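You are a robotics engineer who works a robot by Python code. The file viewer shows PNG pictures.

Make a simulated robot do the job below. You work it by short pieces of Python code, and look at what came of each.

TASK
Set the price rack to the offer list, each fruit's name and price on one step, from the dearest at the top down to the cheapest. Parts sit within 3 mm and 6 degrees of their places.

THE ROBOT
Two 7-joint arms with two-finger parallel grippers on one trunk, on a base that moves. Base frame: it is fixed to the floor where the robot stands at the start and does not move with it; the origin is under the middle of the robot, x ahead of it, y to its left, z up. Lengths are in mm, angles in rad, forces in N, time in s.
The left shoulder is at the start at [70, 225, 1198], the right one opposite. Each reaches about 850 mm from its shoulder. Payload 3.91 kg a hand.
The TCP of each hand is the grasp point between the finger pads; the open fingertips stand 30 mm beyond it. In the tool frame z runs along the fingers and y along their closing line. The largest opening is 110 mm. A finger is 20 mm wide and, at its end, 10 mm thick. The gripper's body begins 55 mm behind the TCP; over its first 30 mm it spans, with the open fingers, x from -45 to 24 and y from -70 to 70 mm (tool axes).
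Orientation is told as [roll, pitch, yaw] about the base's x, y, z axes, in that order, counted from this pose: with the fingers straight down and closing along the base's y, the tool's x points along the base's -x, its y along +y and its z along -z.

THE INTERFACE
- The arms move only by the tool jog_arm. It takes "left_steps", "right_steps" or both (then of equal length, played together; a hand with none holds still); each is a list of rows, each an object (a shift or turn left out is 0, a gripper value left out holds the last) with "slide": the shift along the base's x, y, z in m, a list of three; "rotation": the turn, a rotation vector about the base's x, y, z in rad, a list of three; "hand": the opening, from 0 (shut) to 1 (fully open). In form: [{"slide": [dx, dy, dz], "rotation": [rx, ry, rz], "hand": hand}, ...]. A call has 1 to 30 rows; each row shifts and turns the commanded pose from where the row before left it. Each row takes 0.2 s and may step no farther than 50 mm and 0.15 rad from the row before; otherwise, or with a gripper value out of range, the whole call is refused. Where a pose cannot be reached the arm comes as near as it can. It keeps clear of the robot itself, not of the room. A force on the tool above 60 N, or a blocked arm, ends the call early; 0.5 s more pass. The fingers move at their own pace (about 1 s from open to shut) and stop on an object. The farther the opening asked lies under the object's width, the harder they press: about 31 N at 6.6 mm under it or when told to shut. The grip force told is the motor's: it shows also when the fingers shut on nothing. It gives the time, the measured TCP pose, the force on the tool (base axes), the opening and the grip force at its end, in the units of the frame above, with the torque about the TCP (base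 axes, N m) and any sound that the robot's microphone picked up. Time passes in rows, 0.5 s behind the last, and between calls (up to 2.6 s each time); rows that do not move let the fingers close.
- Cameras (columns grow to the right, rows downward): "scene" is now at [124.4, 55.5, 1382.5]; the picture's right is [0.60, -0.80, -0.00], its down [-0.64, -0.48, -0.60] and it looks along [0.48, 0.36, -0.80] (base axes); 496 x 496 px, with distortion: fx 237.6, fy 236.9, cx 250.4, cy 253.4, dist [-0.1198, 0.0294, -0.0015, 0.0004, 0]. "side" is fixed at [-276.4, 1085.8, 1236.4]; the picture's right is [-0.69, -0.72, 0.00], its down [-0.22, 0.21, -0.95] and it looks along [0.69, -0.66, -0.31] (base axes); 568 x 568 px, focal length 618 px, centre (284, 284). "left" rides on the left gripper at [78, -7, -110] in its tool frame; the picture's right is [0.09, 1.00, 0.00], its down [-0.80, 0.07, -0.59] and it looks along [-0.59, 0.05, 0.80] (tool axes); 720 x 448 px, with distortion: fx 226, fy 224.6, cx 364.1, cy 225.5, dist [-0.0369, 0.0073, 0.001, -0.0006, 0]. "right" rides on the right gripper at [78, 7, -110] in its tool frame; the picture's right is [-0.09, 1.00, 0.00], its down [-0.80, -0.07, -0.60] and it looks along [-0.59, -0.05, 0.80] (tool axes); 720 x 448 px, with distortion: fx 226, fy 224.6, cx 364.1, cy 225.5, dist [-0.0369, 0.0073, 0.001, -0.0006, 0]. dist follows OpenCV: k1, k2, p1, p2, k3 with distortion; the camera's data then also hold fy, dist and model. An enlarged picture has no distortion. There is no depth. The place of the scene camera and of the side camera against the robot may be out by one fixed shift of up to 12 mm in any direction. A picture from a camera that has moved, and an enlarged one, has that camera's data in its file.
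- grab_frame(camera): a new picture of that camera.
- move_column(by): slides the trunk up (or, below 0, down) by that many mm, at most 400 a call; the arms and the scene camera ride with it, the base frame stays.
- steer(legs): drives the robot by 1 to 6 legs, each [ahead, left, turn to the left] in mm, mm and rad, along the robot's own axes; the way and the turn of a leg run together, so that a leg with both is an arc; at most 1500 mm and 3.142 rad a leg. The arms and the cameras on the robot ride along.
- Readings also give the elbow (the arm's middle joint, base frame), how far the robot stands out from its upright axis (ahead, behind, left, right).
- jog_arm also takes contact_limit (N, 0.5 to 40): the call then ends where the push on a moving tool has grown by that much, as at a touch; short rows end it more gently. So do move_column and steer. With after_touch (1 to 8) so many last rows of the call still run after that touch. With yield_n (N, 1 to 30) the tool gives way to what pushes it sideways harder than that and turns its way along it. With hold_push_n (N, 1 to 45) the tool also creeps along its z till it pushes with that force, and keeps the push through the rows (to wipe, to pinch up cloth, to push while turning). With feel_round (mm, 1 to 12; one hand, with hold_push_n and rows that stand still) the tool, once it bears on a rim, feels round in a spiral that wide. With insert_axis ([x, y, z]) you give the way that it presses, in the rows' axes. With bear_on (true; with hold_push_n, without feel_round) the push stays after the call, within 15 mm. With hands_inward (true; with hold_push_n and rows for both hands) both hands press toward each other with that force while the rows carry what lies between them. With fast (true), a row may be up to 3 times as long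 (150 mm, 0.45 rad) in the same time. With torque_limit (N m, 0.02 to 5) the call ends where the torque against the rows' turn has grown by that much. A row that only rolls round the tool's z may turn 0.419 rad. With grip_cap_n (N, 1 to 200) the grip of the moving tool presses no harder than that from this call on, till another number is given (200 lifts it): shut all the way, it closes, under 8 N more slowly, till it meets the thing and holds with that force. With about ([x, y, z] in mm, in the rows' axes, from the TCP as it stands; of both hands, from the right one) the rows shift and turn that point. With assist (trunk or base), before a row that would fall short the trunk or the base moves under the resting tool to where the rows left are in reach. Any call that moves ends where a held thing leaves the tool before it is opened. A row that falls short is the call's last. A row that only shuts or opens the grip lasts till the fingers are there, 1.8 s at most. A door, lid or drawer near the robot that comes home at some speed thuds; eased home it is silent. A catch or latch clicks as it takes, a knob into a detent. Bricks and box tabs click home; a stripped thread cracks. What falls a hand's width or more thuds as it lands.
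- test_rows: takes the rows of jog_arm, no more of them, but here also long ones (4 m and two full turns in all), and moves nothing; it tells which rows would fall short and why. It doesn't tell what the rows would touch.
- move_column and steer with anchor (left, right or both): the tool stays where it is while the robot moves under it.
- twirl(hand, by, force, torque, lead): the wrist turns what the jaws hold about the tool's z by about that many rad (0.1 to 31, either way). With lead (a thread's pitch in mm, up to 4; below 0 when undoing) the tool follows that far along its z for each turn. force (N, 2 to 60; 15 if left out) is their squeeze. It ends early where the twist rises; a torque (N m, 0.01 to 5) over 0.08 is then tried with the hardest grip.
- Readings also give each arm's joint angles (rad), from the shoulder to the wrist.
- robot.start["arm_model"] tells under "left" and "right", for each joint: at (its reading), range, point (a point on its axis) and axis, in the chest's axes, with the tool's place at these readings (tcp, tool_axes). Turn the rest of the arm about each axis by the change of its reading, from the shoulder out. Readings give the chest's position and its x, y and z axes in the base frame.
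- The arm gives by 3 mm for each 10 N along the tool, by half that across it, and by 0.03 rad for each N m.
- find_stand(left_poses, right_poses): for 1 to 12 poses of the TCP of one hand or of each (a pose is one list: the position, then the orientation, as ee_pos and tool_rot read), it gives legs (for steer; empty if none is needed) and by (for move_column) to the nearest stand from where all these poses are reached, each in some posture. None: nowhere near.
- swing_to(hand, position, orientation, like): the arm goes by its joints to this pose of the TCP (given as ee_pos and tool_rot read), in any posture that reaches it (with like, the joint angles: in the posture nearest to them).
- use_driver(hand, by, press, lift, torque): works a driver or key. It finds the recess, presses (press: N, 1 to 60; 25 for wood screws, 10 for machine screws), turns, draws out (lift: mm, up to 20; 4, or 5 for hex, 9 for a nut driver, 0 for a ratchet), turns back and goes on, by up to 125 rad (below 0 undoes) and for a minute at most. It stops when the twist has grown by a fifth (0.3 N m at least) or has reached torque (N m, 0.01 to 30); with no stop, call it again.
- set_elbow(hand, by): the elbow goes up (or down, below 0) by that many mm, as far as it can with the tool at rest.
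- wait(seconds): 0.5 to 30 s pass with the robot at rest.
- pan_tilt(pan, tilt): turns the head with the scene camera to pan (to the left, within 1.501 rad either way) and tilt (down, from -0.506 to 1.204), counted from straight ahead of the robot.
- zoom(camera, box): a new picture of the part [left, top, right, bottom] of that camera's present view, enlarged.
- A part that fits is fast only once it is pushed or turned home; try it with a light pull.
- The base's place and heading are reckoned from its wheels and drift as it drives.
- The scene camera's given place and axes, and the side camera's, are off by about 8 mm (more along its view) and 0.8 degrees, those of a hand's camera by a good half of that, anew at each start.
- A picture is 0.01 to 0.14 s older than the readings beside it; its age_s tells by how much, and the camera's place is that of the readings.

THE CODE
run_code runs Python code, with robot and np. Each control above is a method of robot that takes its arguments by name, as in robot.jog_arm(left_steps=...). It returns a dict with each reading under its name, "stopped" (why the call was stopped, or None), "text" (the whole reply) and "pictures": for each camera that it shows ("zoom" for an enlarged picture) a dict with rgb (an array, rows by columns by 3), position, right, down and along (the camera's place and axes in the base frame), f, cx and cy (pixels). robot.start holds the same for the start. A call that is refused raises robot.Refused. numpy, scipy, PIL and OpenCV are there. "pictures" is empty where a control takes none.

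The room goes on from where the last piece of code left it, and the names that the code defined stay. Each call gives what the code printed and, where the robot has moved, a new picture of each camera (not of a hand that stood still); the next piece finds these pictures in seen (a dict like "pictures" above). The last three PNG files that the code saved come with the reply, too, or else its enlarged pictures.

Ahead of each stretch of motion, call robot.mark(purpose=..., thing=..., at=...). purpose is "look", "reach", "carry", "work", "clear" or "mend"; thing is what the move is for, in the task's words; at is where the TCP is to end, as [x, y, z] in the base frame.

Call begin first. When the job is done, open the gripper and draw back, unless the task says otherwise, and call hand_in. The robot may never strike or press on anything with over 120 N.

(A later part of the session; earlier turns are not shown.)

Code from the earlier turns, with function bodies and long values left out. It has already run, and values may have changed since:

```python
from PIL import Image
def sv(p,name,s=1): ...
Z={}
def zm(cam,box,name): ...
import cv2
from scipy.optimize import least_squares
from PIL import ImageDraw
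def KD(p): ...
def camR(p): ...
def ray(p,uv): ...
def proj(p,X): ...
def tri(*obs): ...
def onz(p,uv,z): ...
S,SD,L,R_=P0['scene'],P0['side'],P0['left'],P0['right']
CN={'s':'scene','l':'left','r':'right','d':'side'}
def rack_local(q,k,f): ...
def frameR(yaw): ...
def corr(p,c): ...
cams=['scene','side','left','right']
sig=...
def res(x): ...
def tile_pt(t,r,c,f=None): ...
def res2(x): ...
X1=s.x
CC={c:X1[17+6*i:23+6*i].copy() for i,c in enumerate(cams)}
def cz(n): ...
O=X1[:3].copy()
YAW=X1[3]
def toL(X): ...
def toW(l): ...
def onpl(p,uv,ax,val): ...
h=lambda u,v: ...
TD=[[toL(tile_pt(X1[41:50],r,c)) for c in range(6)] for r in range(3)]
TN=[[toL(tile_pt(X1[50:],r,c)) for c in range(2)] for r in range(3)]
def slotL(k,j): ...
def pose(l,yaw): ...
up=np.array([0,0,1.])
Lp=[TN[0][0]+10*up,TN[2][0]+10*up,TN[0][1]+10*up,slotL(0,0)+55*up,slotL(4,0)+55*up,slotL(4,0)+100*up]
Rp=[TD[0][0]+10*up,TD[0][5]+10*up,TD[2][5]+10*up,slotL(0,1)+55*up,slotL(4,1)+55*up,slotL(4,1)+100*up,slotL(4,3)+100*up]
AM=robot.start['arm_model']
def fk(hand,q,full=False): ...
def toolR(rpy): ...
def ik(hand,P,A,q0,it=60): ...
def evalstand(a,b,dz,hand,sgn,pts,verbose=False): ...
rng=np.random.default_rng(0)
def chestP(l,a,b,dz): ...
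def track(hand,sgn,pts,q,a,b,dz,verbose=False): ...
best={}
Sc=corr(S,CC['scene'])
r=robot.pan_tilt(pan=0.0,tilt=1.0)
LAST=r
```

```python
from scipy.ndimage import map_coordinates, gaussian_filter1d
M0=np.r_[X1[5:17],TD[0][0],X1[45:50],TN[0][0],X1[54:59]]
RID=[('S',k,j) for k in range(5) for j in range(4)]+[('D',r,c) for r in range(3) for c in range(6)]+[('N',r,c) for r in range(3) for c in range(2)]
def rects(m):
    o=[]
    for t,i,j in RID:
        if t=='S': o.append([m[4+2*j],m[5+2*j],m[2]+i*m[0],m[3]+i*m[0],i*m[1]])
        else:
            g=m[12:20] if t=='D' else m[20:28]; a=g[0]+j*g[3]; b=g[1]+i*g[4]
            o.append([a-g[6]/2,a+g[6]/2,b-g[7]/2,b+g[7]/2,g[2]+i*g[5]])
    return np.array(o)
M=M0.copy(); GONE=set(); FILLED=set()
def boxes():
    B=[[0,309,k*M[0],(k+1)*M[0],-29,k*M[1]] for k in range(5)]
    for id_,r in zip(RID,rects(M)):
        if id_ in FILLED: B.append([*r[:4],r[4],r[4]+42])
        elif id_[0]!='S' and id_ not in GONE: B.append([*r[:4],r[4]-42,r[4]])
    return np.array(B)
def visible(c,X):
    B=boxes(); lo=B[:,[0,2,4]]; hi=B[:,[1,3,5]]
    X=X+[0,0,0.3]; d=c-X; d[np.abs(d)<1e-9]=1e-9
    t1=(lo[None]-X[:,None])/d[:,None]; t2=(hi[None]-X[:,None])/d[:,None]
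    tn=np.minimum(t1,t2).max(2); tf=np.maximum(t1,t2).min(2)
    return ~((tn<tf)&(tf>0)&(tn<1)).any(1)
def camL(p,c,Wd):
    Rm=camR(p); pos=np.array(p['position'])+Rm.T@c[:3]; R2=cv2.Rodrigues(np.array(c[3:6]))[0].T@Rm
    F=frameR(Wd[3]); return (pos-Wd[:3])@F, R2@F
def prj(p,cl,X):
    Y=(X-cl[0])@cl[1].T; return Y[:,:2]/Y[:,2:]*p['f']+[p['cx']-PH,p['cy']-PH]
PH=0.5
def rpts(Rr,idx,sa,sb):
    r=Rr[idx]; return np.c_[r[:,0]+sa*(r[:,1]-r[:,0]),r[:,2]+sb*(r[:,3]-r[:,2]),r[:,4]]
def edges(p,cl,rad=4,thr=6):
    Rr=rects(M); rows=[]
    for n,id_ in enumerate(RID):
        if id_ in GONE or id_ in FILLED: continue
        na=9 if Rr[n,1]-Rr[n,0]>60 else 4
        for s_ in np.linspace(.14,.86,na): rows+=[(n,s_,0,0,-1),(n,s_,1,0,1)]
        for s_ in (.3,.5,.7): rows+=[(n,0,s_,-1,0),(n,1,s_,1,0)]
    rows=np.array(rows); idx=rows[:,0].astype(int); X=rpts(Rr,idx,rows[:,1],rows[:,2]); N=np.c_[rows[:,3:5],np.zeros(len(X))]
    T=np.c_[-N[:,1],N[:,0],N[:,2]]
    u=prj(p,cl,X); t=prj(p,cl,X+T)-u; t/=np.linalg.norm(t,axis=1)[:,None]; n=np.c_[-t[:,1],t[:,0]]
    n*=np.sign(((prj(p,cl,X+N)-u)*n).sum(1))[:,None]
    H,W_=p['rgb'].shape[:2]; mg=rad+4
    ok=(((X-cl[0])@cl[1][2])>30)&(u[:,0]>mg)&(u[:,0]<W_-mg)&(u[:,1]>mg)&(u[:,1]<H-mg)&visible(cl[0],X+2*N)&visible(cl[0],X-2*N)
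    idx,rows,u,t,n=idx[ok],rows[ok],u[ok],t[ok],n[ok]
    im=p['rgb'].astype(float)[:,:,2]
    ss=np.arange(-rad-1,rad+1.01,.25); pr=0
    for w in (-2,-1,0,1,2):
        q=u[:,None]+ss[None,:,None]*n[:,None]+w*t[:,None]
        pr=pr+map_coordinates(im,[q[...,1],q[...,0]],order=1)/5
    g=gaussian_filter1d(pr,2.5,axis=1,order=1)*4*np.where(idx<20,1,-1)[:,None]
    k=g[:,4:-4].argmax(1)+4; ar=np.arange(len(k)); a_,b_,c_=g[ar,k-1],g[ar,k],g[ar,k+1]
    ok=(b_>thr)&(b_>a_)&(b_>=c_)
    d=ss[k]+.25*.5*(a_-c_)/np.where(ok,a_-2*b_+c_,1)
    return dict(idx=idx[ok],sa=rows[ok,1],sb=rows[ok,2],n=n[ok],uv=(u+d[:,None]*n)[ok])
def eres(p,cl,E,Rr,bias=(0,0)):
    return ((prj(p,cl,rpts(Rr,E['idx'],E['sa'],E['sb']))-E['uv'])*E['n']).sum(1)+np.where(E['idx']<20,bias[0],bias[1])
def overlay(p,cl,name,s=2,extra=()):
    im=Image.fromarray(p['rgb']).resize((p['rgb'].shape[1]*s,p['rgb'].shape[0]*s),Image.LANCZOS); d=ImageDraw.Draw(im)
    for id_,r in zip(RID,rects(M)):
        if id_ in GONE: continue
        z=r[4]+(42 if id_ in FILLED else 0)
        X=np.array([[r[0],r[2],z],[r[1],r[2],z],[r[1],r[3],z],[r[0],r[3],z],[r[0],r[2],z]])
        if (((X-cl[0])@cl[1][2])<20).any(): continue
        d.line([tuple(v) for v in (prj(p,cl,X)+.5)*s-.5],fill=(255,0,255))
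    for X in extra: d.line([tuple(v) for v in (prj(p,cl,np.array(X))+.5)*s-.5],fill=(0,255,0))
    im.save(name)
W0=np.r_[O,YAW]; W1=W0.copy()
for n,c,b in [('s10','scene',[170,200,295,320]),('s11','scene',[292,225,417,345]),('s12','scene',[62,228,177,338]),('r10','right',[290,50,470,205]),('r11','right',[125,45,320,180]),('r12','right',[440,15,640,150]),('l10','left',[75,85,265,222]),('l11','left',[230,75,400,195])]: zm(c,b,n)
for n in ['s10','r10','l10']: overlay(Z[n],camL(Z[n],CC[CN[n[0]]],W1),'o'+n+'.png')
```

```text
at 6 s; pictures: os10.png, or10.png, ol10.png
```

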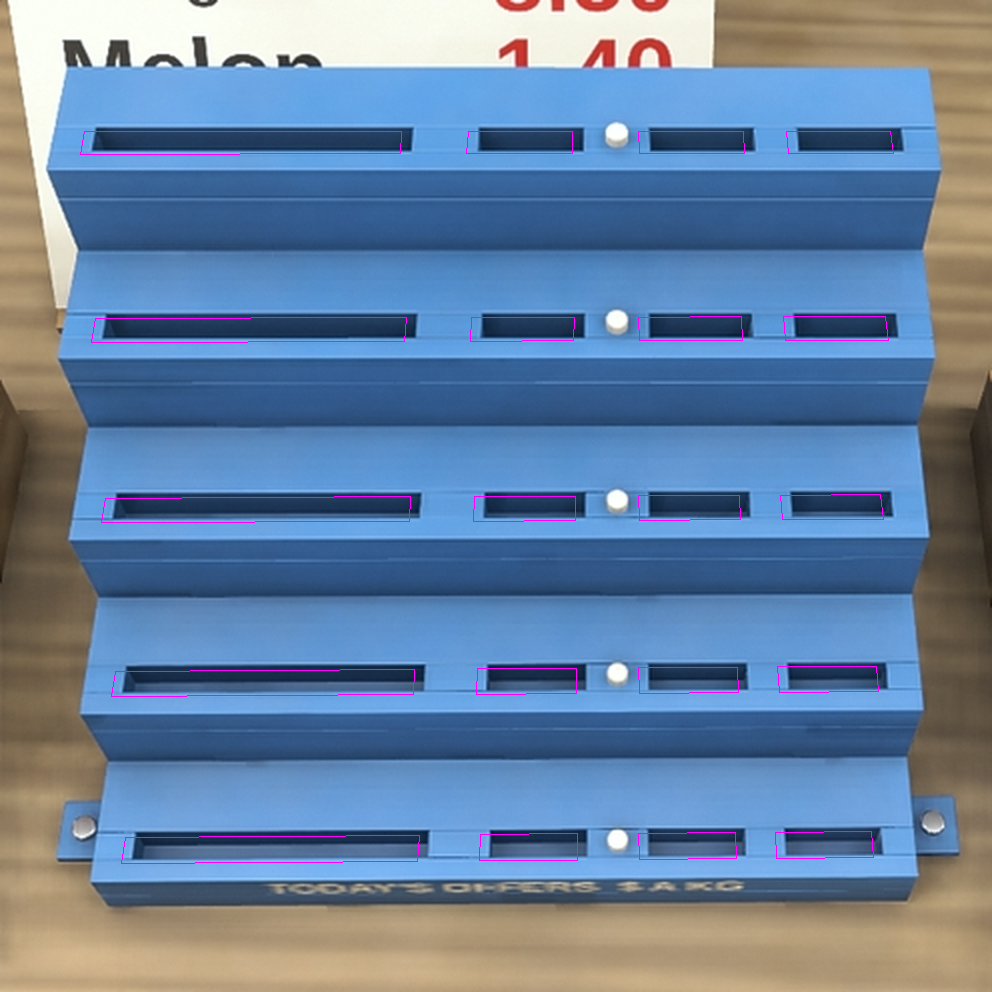

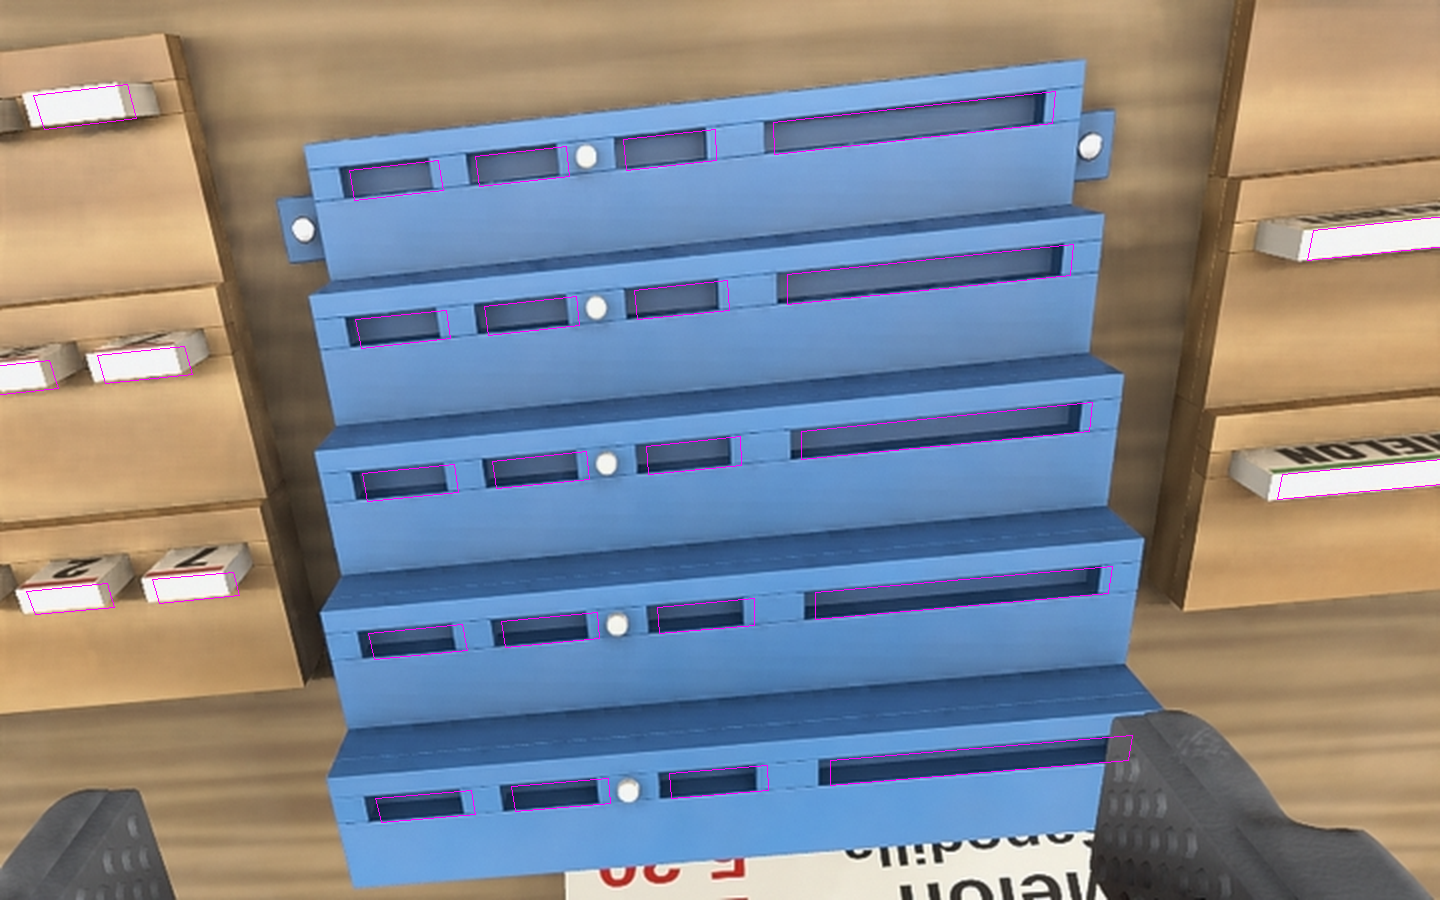

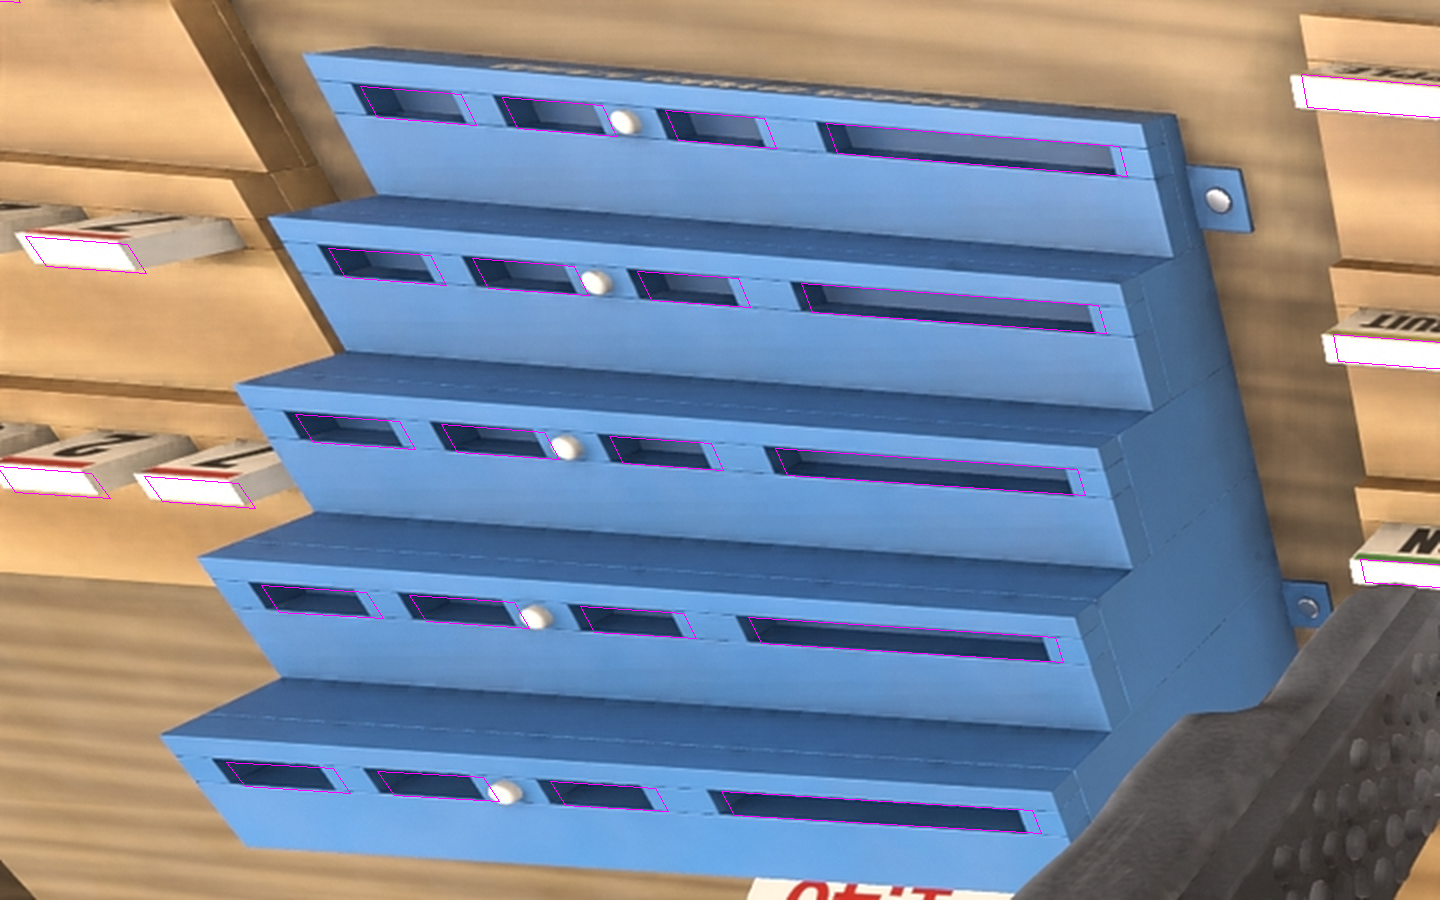

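```python
def pert(cl,d): return cl[0]+d[:3], cl[1]@cv2.Rodrigues(np.array(d[3:6],float))[0].T
def fitview(V,rads=(7,4,3),prior=(6,.02)):
    Rr=rects(M); cl0=V['cl']; d=np.zeros(6); sg=np.repeat(prior,3)
    for rad in rads:
        V['E']=[edges(p,pert(cl0,d),rad) for p in V['pics']]
        f=lambda d: np.concatenate([eres(p,pert(cl0,d),E,Rr,BIAS)/.3 for p,E in zip(V['pics'],V['E'])]+[d/sg])
        s=least_squares(f,d,loss='soft_l1',x_scale=sg); s=least_squares(f,s.x,loss='cauchy',f_scale=1.5,x_scale=sg); d=s.x
    V['cl']=pert(cl0,d); V['H']=s.jac.T@s.jac/6; V['n']=int((np.abs(s.fun)<3).sum()); V['N']=len(s.fun); V['med']=float(np.median(np.abs(s.fun))*.3); V['d']=d
    return V
BIAS=np.zeros(2)
W1[:3]=toW([3.5,0,0])
VIEWS=[]
for ep,names in [(0,'s1 s2 s3 s4 s5 s6 s7'),(0,'d1 d2 d3 d4 d5 d6 d7'),(0,'l1 l2 l3 l4'),(0,'r1 r2 r3 r4'),(1,'s10 s11 s12'),(1,'r10 r11 r12'),(1,'l10 l11')]:
    ps=[Z[n] for n in names.split()]; cam=CN[names[0]]
    V=fitview(dict(cam=cam,ep=ep,pics=ps,cl=camL(ps[0],CC[cam],[W0,W1][ep]))); VIEWS.append(V); print(cam,ep,V['n'],V['N'],V['med'],V['d'][:3])
def refineM(Vs):
    global M,BIAS
    def f(x):
        m=x[:28]; Rr=rects(m); o=[]
        for i,V in enumerate(Vs):
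            cl=pert(V['cl'],x[30+6*i:36+6*i]); o+=[eres(p,cl,E,Rr,x[28:30])/.3 for p,E in zip(V['pics'],V['E'])]
        o.append([(m[2]+m[3]-M[2]-M[3])*300,(m[4]+m[11]-M[4]-M[11])*300,(m[12]-m[20]-M[12]+M[20])*300])
        return np.concatenate(o)
    s=least_squares(f,np.r_[M,BIAS,np.zeros(6*len(Vs))],loss='cauchy',f_scale=1.5,x_scale='jac',max_nfev=25)
    M=s.x[:28]; BIAS=s.x[28:30]
    for i,V in enumerate(Vs): V['cl']=pert(V['cl'],s.x[30+6*i:36+6*i])
    print('M',M[:12],M[12:20],M[20:],BIAS,np.median(np.abs(s.fun))*.3,sep='\n')
refineM(VIEWS)
SC=1.0
def vres(V,C,Ws,sc):
    cl=camL(V['pics'][0],C[V['cam']],Ws[V['ep']])
    return np.r_[cl[0]/sc-V['cl'][0],cv2.Rodrigues(cl[1].T@V['cl'][1])[0].ravel()]
def calib(show=True,extra=None):
    global W0,W1,SC
    Ls=[np.linalg.cholesky(np.linalg.inv(np.linalg.inv(V['H'])+np.diag(([.4**2]*3+[.0012**2]*3) if V['cam'] in('left','right') else [3**2]*3+[.004**2]*3))).T for V in VIEWS]
    def un(x): return {c:x[8+6*i:14+6*i] for i,c in enumerate(cams)},[x[:4],np.r_[x[4:6],x[2],x[6]]],x[7]
    def f(x):
        C,Ws,sc=un(x)
        return np.concatenate([L_@vres(V,C,Ws,sc) for L_,V in zip(Ls,VIEWS)]+[C[c]/sig[c] for c in cams]+[[(sc-1)/.002]]+([extra(C)] if extra else []))
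    s=least_squares(f,np.r_[W0,W1[:2],W1[3],SC,np.concatenate([CC[c] for c in cams])],x_scale='jac')
    C,(W0,W1),SC=un(s.x); CC.update(C)
    if show:
        sd=np.sqrt(np.diag(np.linalg.inv(s.jac.T@s.jac)))
        print('W1',W1[:3],round(W1[3],4),'sc',round(SC,4),'sd',sd[[4,5,2]])
        for c in cams: print(c,CC[c][:3],CC[c][3:]*1000)
        for V in VIEWS[-10:]: e=vres(V,CC,[W0,W1],SC); print(V['cam'],V['ep'],e[:3],e[3:]*1000)
calib()
```

```text
scene 0 904 927 0.31817555624713323 [0.05 0.58 0.02]
side 0 977 1083 0.2555085979626214 [ 0.15 -0.09 -0.1 ]
left 0 703 803 0.2744584310912868 [0.16 0.48 0.13]
right 0 668 726 0.2377702022349296 [ 0.65 -0.79 -0.82]
scene 1 732 732 0.24308316750401993 [ 1.79 -0.48  0.56]
right 1 863 881 0.214655340669168 [-0.3   2.1  -0.41]
left 1 553 559 0.2621285907183291 [-1.9   0.08 -0.17]
M
[ 47.78  45.1    8.35  19.48  14.19 125.14 148.   185.05 207.93 244.98 259.84 296.92]
[384.27 -20.15  33.99  55.93  84.75  15.25  35.77  10.1 ]
[-259.88  -20.1    33.95  129.84   84.77   15.27  109.68   10.01]
[-0.21  0.37]
0.08800428094046651
W1 [264.73 518.7  835.19] 0.3603 sc 1.0 sd [1.89 1.73 2.27]
scene [-9.37 -5.88 12.2 ] [-8.97 11.55 -3.08]
side [-2.18 -0.44 -5.99] [-1.39  0.5   2.69]
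left [-0.85  0.46 -2.1 ] [-7.54 -2.73  3.23]
right [-1.51 -0.29  2.21] [ 0.08  6.71 -4.97]
scene 0 [ 2.58 -1.78  0.13] [0.36 1.87 0.34]
side 0 [ 0.72 -0.1  -0.29] [-0.31 -0.45  0.26]
left 0 [-0.24  0.17 -0.08] [-1.22 -0.53  0.21]
right 0 [0.15 0.15 0.14] [-1.   -0.66 -0.57]
scene 1 [-0.25  0.73  0.22] [0.99 0.53 0.53]
right 1 [-0.22 -0.56 -0.08] [1.24 0.62 0.12]
left 1 [0.37 0.24 0.35] [-0.18  1.11  0.06]
at 6 s; pictures: none, as the robot has not moved
```

```python
zm('left',[210,160,330,235],'lf1');zm('left',[400,172,520,247],'lf2');zm('right',[212,170,332,245],'rf1');zm('right',[402,160,522,235],'rf2')
def mont(names,out,s=1,cols=2):
    ims=[Image.fromarray(Z[n]['rgb']) if n in Z else Image.open(n) for n in names]; ims=[i.resize((int(i.width*s),int(i.height*s)),Image.LANCZOS) for i in ims]
    w=max(i.width for i in ims);h_=max(i.height for i in ims); o=Image.new('RGB',(w*cols,h_*((len(ims)+cols-1)//cols)))
    for k,i in enumerate(ims): o.paste(i,((k%cols)*w,(k//cols)*h_))
    o.save(out)
mont(['lf1','lf2','rf1','rf2'],'m.png')
RD0=LAST
```

```text
at 6 s; pictures: rf1.png, rf2.png, m.png
```

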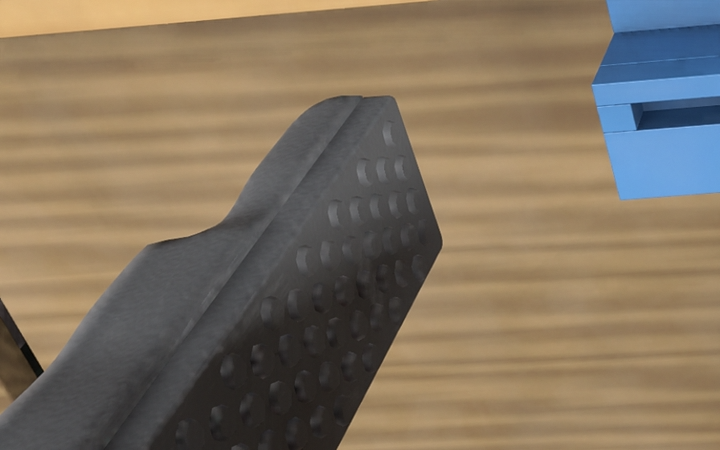

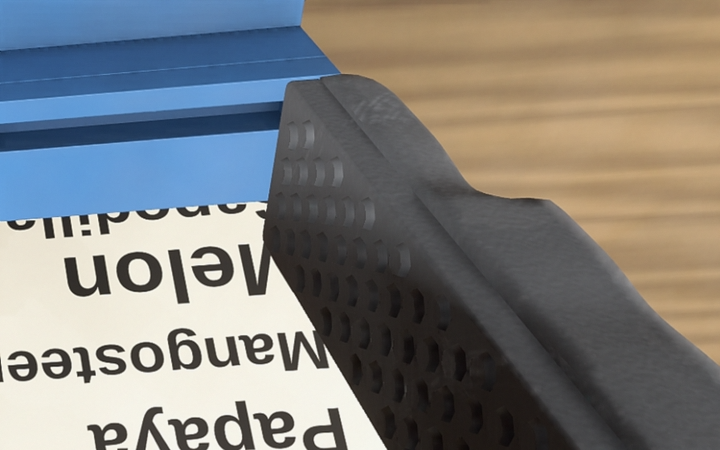

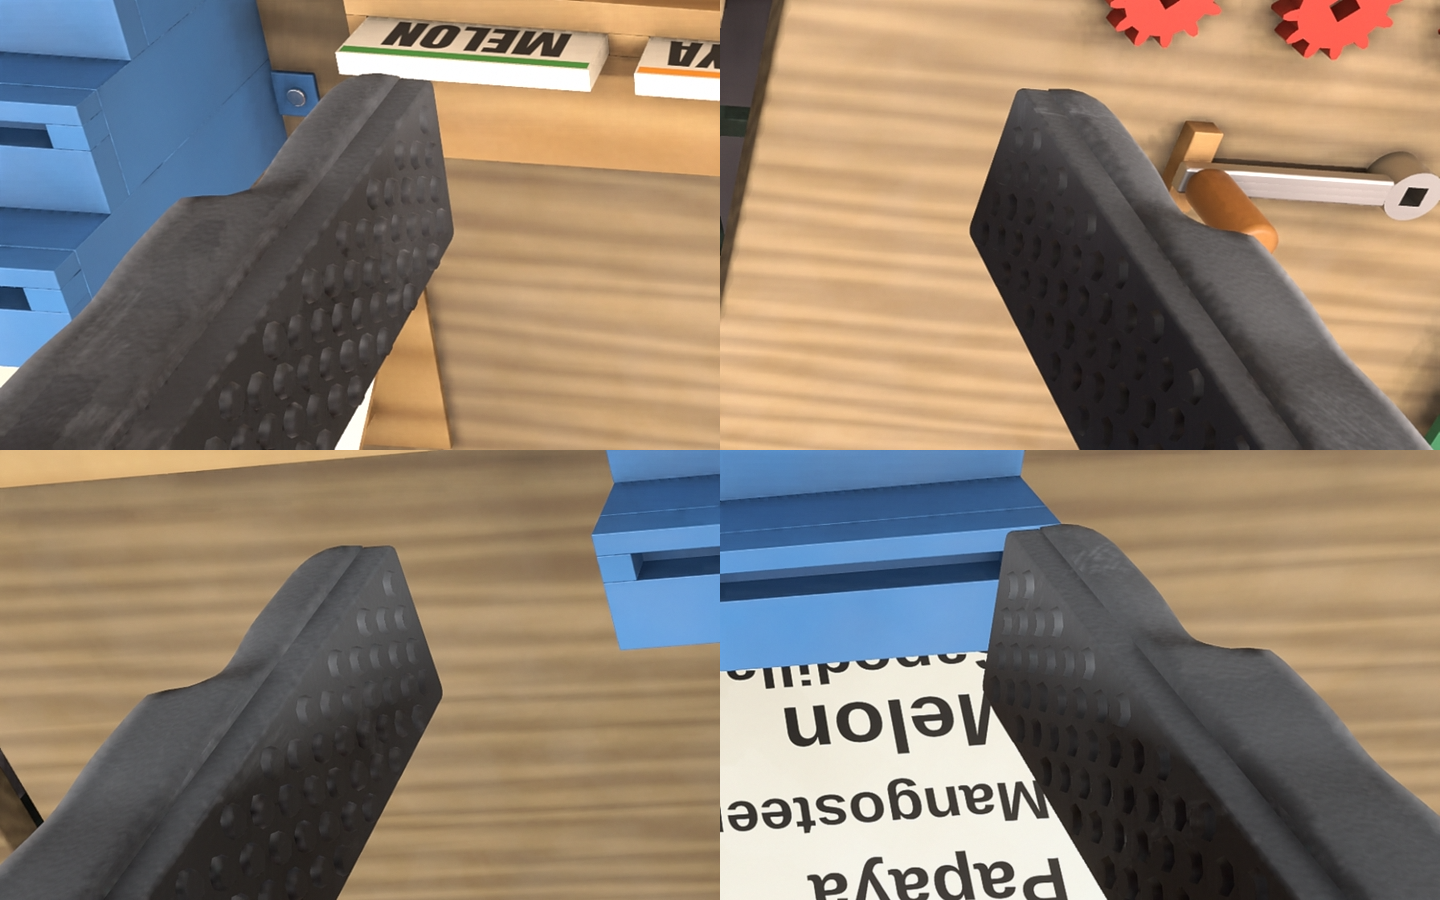

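```python
def toolpose(rd,hand): return np.array(rd[hand+'_ee_pos'],float),toolR(rd[hand+'_tool_rot'])
NOM={}
for hand,n,n0 in (('left','lf1','l1'),('right','rf1','r1')):
    o=[]
    for rd,p in ((RD0,Z[n]),(robot.start,Z[n0])):
        P,A=toolpose(rd,hand); o.append((A.T@(p['position']-P),camR(p)@A))
    print(o[0][0],o[1][0]); u,_,vt=np.linalg.svd(o[0][1]+o[1][1]); NOM[hand]=(np.array([78,-7 if hand=='left' else 7,-110.]),u@vt); print(np.round(u@vt*1000,1))
def camT(hand,c=None):
    c=CC[hand] if c is None else c; p,Rm=NOM[hand]
    return p+Rm.T@c[:3], cv2.Rodrigues(np.array(c[3:6]))[0].T@Rm
FO=[('left','lf1',-54.95,(431.5,80),(454,236),(334,449)),('left','lf2',54.95,(298,88.5),(249,233),(360,449)),('right','rf1',-54.95,(393.5,95),(443.5,244),(336,449)),('right','rf2',54.95,(287,82),(262,240),(387,449))]
def backT(hand,p,uv,ax,val):
    c,Rm=camT(hand); v=Rm.T@np.array([(uv[0]-p['cx']+PH)/p['f'],(uv[1]-p['cy']+PH)/p['f'],1]); return c+v*(val-c[ax])/v[ax]
for hand,n,y,*uvs in FO: print(n,[backT(hand,Z[n],uv,1,y) for uv in uvs])
HW=10.5
def fres(C):
    o=[]
    for hand,n,y,a,b,c in FO:
        u=prj(Z[n],camT(hand,C[hand]),np.array([[HW,y,30],[-HW,y,30],[-HW,y,0]]))
        o+=list((u[0]+u[1]-a-b)/2/1.5)+list((u[0]-u[1]-a+b)/[2,8])
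        if c is not None:
            t=u[2]-u[1]; t/=np.linalg.norm(t); d=np.array(c)-b; o.append((d[0]*t[1]-d[1]*t[0])/2)
    return np.array(o)
calib(extra=fres); print(fres(CC))
for hand,n,y,*uvs in FO: print(n,[backT(hand,Z[n],uv,1,y) for uv in uvs])
```

```text
[  77.44   -7.15 -109.84] [  78.43   -5.72 -109.25]
[[  89.4  996.    -1. ]
 [-800.7   71.2 -594.8]
 [-592.4   54.   803.8]]
[  78.69    8.87 -111.78] [  77.33    7.42 -109.95]
[[ -87.2  996.2    0.6]
 [-800.4  -69.7 -595.5]
 [-593.1  -52.4  803.4]]
lf1 [array([ 16.07, -54.95,  21.86]), array([ -3.24, -54.95,  21.87]), array([ -2.91, -54.95, -17.5 ])]
lf2 [array([15.64, 54.95, 22.34]), array([-3.49, 54.95, 21.93]), array([ -3.37,  54.95, -16.66])]
rf1 [array([ 16.89, -54.95,  22.75]), array([ -2.18, -54.95,  22.56]), array([ -1.95, -54.95, -13.66])]
rf2 [array([16.16, 54.95, 23.84]), array([-3.08, 54.95, 23.78]), array([ -2.86,  54.95, -14.55])]
W1 [270.81 521.   827.95] 0.3618 sc 1.0001 sd [0.45 0.36 0.56]
scene [-7.3  -6.62 21.  ] [-8.91 10.76 -4.23]
side [-4.66  4.24 -0.37] [-1.4  -0.73  2.29]
left [-1.39  0.83  7.49] [-7.13 -2.08  2.  ]
right [-0.77  1.16 11.85] [ 0.33  7.6  -6.3 ]
scene 0 [ 0.32 -1.74  0.74] [0.44 1.84 0.19]
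side 0 [ 0.62 -0.65  0.73] [-0.32 -0.45  0.  ]
left 0 [-0.24  0.15 -0.4 ] [-1.68 -0.61  0.04]
right 0 [0.18 0.29 0.43] [-1.26 -0.62 -0.52]
scene 1 [ 1.52 -0.72  0.38] [1.05 0.58 0.4 ]
right 1 [-0.29 -0.4   0.2 ] [0.99 0.57 0.18]
left 1 [0.33 0.24 0.02] [-0.57  0.88 -0.09]
[ 0.84 -0.09 -0.73 -1.62 -1.47 -1.13 -0.44  2.93 -1.48  1.18 -0.11  0.17 -2.56 -1.69 -1.37  0.23  0.06  1.46 -1.9   1.26]
lf1 [array([  9.94, -54.95,  29.55]), array([ -9.43, -54.95,  29.64]), array([ -9.13, -54.95,  -9.78])]
lf2 [array([ 9.81, 54.95, 29.74]), array([-9.27, 54.95, 29.29]), array([-9.15, 54.95, -9.26])]
rf1 [array([  9.66, -54.95,  30.12]), array([ -9.51, -54.95,  29.99]), array([ -9.29, -54.95,  -6.37])]
rf2 [array([ 9.59, 54.95, 30.17]), array([-9.51, 54.95, 30.04]), array([-9.3 , 54.95, -8.11])]
at 6 s; pictures: none, as the robot has not moved
```

```python
calib(show=False)
def setW():
    global O,YAW
    O=W1[:3].copy(); YAW=W1[3]
setW()
def ctr(id_):
    r=rects(M)[RID.index(id_)]; return np.array([(r[0]+r[1])/2,(r[2]+r[3])/2,r[4]])
SG={'left':-1,'right':1}
def chest(rd):
    A=np.array(rd['chest axes']).T; u,_,vt=np.linalg.svd(A); return np.array(rd['chest position']),u@vt
def ikW(hand,l,q0,rd):
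    c,A=chest(rd); return ik(hand,A.T@(toW(l)-c),A.T@toolR([0,0,YAW+SG[hand]*np.pi/2]),q0,100)
QS={}
for hand,l,q0 in (('left',ctr(('N',1,0))+130*up,[1.1,1.2,-1.55,1.4,-1.1,0,.15]),('right',ctr(('D',0,1))+150*up,[1.2,.9,-1.8,1.9,-1.2,-.3,1.])):
    q,e,mg,el=ikW(hand,l,q0,LAST); QS[hand]=q; print(hand,q,e,mg)
    qa=np.array(LAST[hand+'_joint angles']); c,A=chest(LAST)
    for s_ in np.linspace(0,1,9):
        P,Rm,pts,_=fk(hand,qa+(q-qa)*s_,True); print(toL(c+A@P),Rm[:,2],toL(c+A@pts[3]))
```

```text
left [ 1.55  1.35 -1.74  1.58 -1.38 -0.01  0.24] 2.5509274119239826e-09 0.08436364506615113
[-318.44  -25.04  508.83] [ 0.  0. -1.] [-199.3  -299.62  745.06]
[-369.12  -63.13  468.87] [ 0.06 -0.05 -1.  ] [-235.49 -336.24  710.48]
[-395.35  -87.5   410.43] [ 0.08 -0.1  -0.99] [-266.05 -358.98  666.74]
[-398.24  -93.3   344.67] [ 0.09 -0.16 -0.98] [-290.25 -365.72  619.13]
[-381.88  -80.92  282.35] [ 0.07 -0.21 -0.98] [-307.61 -356.25  573.3 ]
[-352.6   -54.26  231.49] [ 0.04 -0.23 -0.97] [-317.92 -332.25  534.59]
[-317.84  -18.49  196.53] [ 0.01 -0.2  -0.98] [-321.2  -297.07  507.4 ]
[-284.93   22.03  179.03] [-0.01 -0.13 -0.99] [-317.7  -255.21  494.73]
[-259.88   64.67  179.21] [ 0.  0. -1.] [-307.83 -211.83  497.89]
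right [ 1.71  1.07 -1.95  2.22 -1.33 -0.1   1.11] 1.392373714442771e-13 0.13893445605963306
[187.74  67.18 508.73] [ 0.01  0.   -1.  ] [ 403.78 -191.99  781.03]
[208.35  79.21 466.37] [-0.02  0.08 -1.  ] [ 445.22 -155.98  764.32]
[232.09  85.07 422.15] [-0.03  0.13 -0.99] [ 486.37 -125.67  738.25]
[259.09  84.4  377.09] [-0.03  0.17 -0.99] [ 526.46 -103.41  704.69]
[289.37  76.97 332.29] [-0.03  0.18 -0.98] [564.71 -90.95 666.08]
[322.87  62.65 289.05] [-0.02  0.17 -0.99] [600.38 -89.33 625.22]
[359.41  41.48 248.8 ] [-0.01  0.13 -0.99] [632.8  -98.78 585.16]
[398.68  13.7  213.19] [-0.    0.08 -1.  ] [ 661.34 -118.72  548.84]
[440.2  -20.15 183.99] [ 0.  0. -1.] [ 685.46 -147.76  519.  ]
at 6 s; pictures: none, as the robot has not moved
```

```python
fl=lambda v:[float(x) for x in v]
l=ctr(('N',1,0))+95*up
q=ikW('left',l,QS['left'],LAST)[0]
robot.mark(purpose='reach',thing='Mangosteen name tile',at=fl(toW(ctr(('N',1,0))+8*up)))
LAST=robot.swing_to(hand='left',position=fl(toW(l)),orientation=[0,0,float(YAW-np.pi/2)],like=fl(q)); print(LAST['text']); print(toW(l),YAW-np.pi/2)
```

```text
clock: 9.9
left_ee_pos: [232.8, 784.6, 979.9]
left_tool_rot: [0.002, 0.002, -1.211]
left_ft_force: [-1.1, 0.1, -0.4]
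left_torque: [0.01, -0.01, 0.02]
left_finger_gap: 109.8
left_gripper_force: 0.0
left_joint angles: [1.346, 1.339, -1.588, 1.564, -1.33, -0.056, 0.229]
left_elbow: [-43.1, 728.3, 1314.7]
right_ee_pos: [395.6, 369.6, 1338.9]
right_tool_rot: [-0.002, 0.003, 0.351]
right_ft_force: [0.1, 0.5, -0.2]
right_torque: [0.02, 0.0, 0.01]
right_finger_gap: 109.9
right_gripper_force: 0.0
right_joint angles: [2.806, -0.04, -2.325, 1.58, -0.686, 1.223, -3.004]
right_elbow: [222.7, 72.6, 1612.5]
trunk travel left (down, up): [-832.0, 108.0]
robot x, y, heading: [-13.6, 198.4, 0.35]
stands out: [504.0, 265.0, 573.0, 286.0]
chest position: [-10.5, 200.7, 1335.4]
chest axes: [[0.939, 0.3439, -0.0033], [-0.3439, 0.939, -0.0023], [0.0024, 0.0033, 1.0]]
head pan, tilt: [0.002, 1.0]
[233.63 784.69 979.4 ] -1.210525012267635
at 10 s; pictures: scene, left, side
```

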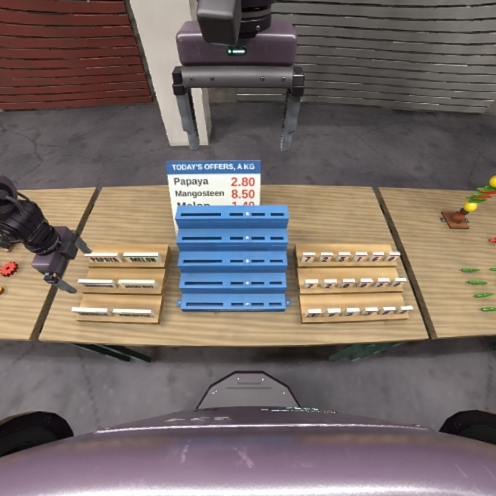

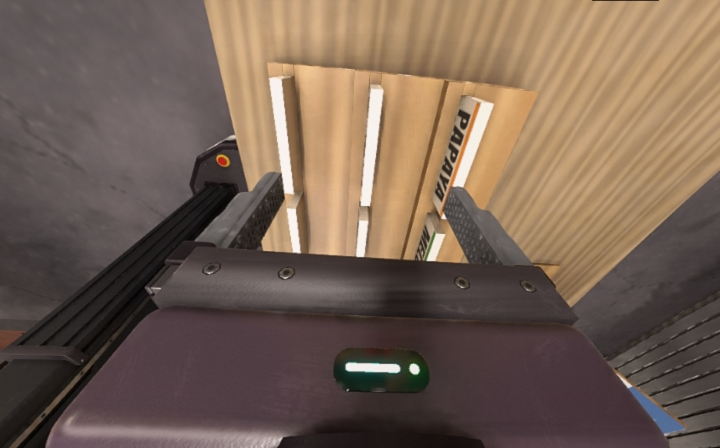

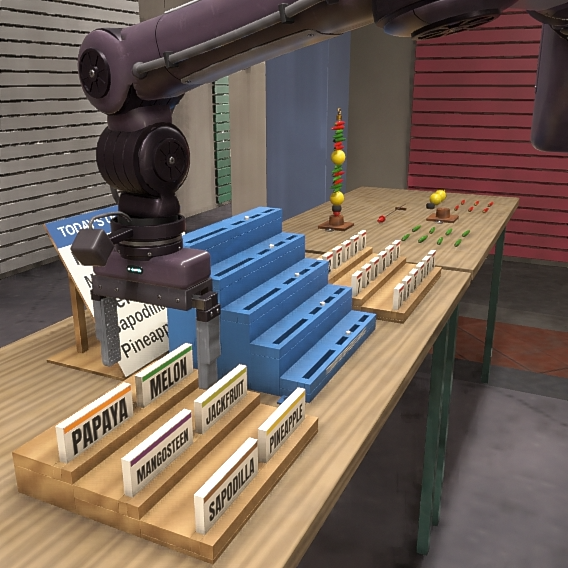

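```python
_vis0=visible
OCC=None
def visible(c,X):
    ok=_vis0(c,X)
    if OCC is None: return ok
    hand,gap,held,cl=OCC; ct,Rt=camT(hand)
    d=((X-cl[0])@cl[1].T)@Rt; d[np.abs(d)<1e-9]=1e-9; g=gap/2
    B=[[-45,30,-80,80,-110,-53],[-16,17,g-2,g+14,0,32],[-16,17,-g-14,-g+2,0,32],[-16,18,g-2,g+22,-60,5],[-16,18,-g-22,-g+2,-60,5]]
    if held: B.append([-held/2-3,held/2+6,-8,8,0,72])
    B=np.array(B,float); t1=(B[None,:,[0,2,4]]-ct)/d[:,None]; t2=(B[None,:,[1,3,5]]-ct)/d[:,None]
    tn=np.minimum(t1,t2).max(2); tf=np.maximum(t1,t2).min(2)
    return ok&~((tn<tf)&(tf>0)&(tn<1)).any(1)
HELD={'left':0,'right':0}
def look(hand,boxes_=((190,40,540,258),),rads=(8,4,3),add=True,off=None):
    global OCC
    ps=[robot.zoom(camera=hand,box=list(b))['pictures']['zoom'] for b in boxes_]
    cl=camL(ps[0],CC[hand],W1); cl=(cl[0]/SC,cl[1])
    OCC=(hand,LAST[hand+'_finger_gap'],HELD[hand],cl)
    V=fitview(dict(cam=hand,ep=1,pics=ps,cl=cl,rd=LAST),rads); OCC=None
    if add: VIEWS.append(V)
    return V
def toolL(V):
    ct,Rt=camT(V['cam']); A=V['cl'][1].T@Rt; P=V['cl'][0]-A@ct
    return P,A
def idealA(hand): return frameR(0).T@toolR([0,0,SG[hand]*np.pi/2])
def rvec(A): return cv2.Rodrigues(np.array(A))[0].ravel()
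def readL(rd,hand):
    P,A=toolpose(rd,hand); return toL(P),frameR(YAW).T@A
def rep(V):
    hand=V['cam']; P,A=toolL(V); P2,A2=readL(V['rd'],hand)
    print('seen',P,rvec(A@idealA(hand).T)*1000,'| read',P2,rvec(A2@idealA(hand).T)*1000,'| n',V['n'],V['N'],round(V['med'],2))
V=look('left',((220,50,530,243),(260,140,470,270))); rep(V); print(np.sqrt(np.diag(np.linalg.inv(V['H']))))
overlay(V['pics'][0],V['cl'],'o.png')
calib()
zm('side',[70,260,240,430],'d20'); sv(Z['d20'],'d20.png',2)
```

```text
seen [-256.     69.85  148.83] [-54.99  12.43  -5.04] | read [-260.09   63.86  144.71] [ 2.    2.   -0.48] | n 37 49 0.29
[0.86 1.91 0.62 0.01 0.   0.  ]
W1 [267.25 516.84 829.29] 0.3598 sc 1.0092 sd [0.76 0.61 2.11]
scene [-6.2  -4.43 11.47] [-8.93 11.82 -2.68]
side [ -3.44   3.07 -11.26] [-1.39  0.95  2.84]
left [-0.7   1.65 -1.76] [-6.77 -4.06  3.14]
right [-5.54  0.71  3.98] [ 0.12  6.26 -4.65]
scene 0 [ 2.75 -0.38  0.75] [0.4  1.9  0.42]
side 0 [1.52 0.02 0.15] [-0.31 -0.45  0.35]
left 0 [-0.14  0.5   1.82] [-2.27 -1.38  0.06]
right 0 [0.01 0.29 0.83] [-1.12 -0.8  -0.52]
scene 1 [-1.38 -0.42 -0.25] [1.03 0.51 0.54]
right 1 [-0.29 -0.65 -0.67] [1.19 0.45 0.08]
left 1 [0.45 0.45 0.97] [-0.86 -0.06 -0.17]
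left 1 [ -2.89 -13.    -1.92] [55.61 -9.7   1.21]
at 10 s; pictures: o.png, d20.png
```

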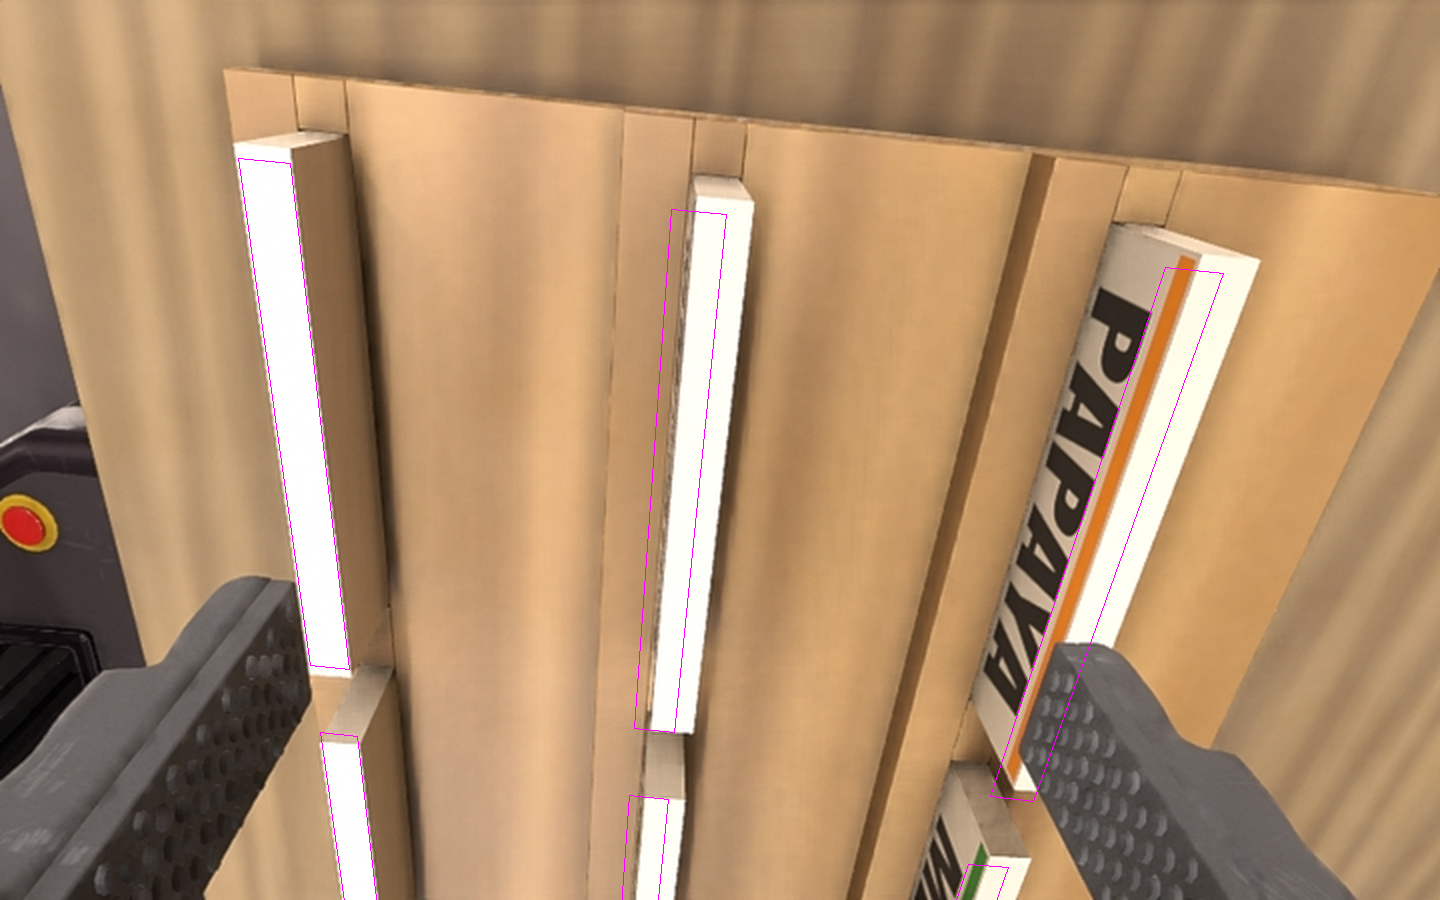

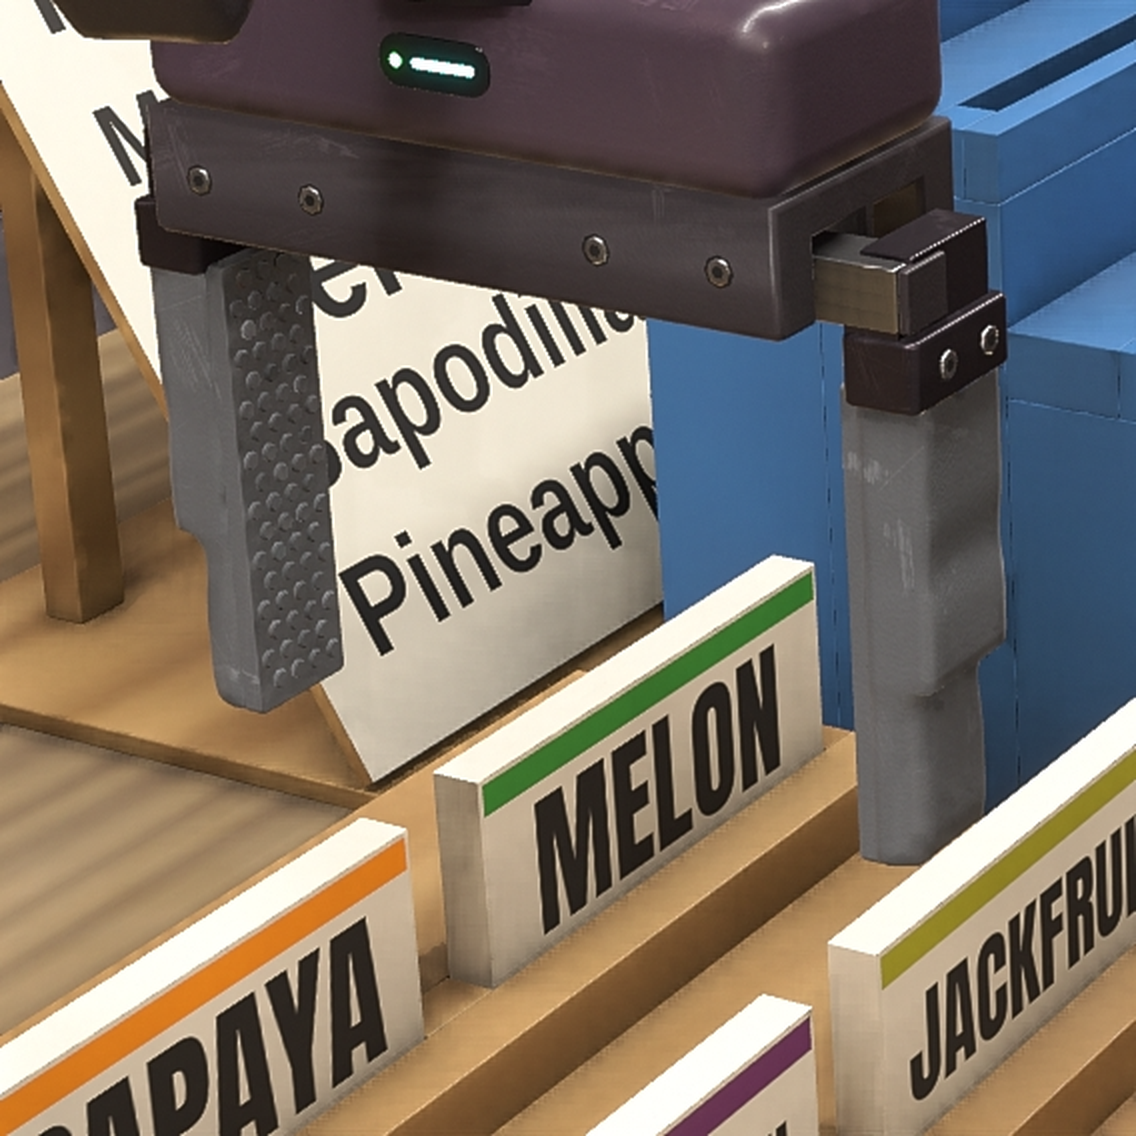

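```python
VIEWS.pop(); HW=9.6
sig['left']=sig['right']=[2.5,2.5,7,.005,.005,.005]; sig['scene'][2]=sig['side'][2]=14
calib(show=False,extra=fres); setW()
def refit(V,rads=(10,5,3)):
    global OCC
    hand=V['cam']; cl=camL(V['pics'][0],CC[hand],W1); V['cl']=(cl[0]/SC,cl[1]); OCC=(hand,V['rd'][hand+'_finger_gap'],HELD[hand],V['cl']); fitview(V,rads); OCC=None
refit(V); rep(V); VIEWS.append(V); print(np.sqrt(np.diag(np.linalg.inv(V['H'])))*[1,1,1,1e3,1e3,1e3])
calib(extra=fres); setW(); rep(V)
overlay(V['pics'][0],V['cl'],'o.png',1)
```

```text
seen [-260.     59.88  151.9 ] [ 4.19  4.54 -3.71] | read [-259.99   57.58  152.11] [ 2.    2.   -2.05] | n 119 121 0.08
[0.46 0.36 0.23 1.47 2.02 0.72]
W1 [270.73 520.69 827.88] 0.3621 sc 0.9998 sd [0.36 0.3  0.45]
scene [-7.08 -6.52 21.87] [-8.91 10.58 -4.48]
side [-4.29  4.3  -0.06] [-1.4  -1.05  2.19]
left [-1.53  0.89  7.54] [-6.86 -1.28  1.81]
right [-0.8   1.16 12.09] [ 0.22  7.83 -6.47]
scene 0 [ 0.23 -1.41  0.2 ] [0.43 1.83 0.1 ]
side 0 [ 0.56 -0.61  0.76] [-0.32 -0.45 -0.06]
left 0 [-0.24  0.24 -0.2 ] [-1.8  -0.02  0.28]
right 0 [0.2  0.24 0.44] [-1.13 -0.59 -0.64]
scene 1 [ 1.48 -0.27 -0.16] [1.04 0.6  0.42]
right 1 [-0.46 -0.14  0.25] [1.1  0.65 0.18]
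left 1 [0.1  0.56 0.26] [-0.89  1.38  0.27]
left 1 [ 0.19  0.01 -0.46] [-1.89 -1.86 -1.08]
seen [-259.91   59.92  151.76] [ 3.7   4.02 -4.25] | read [-260.23   58.01  152.02] [ 2.    2.   -2.28] | n 119 121 0.08
at 10 s; pictures: o.png
```

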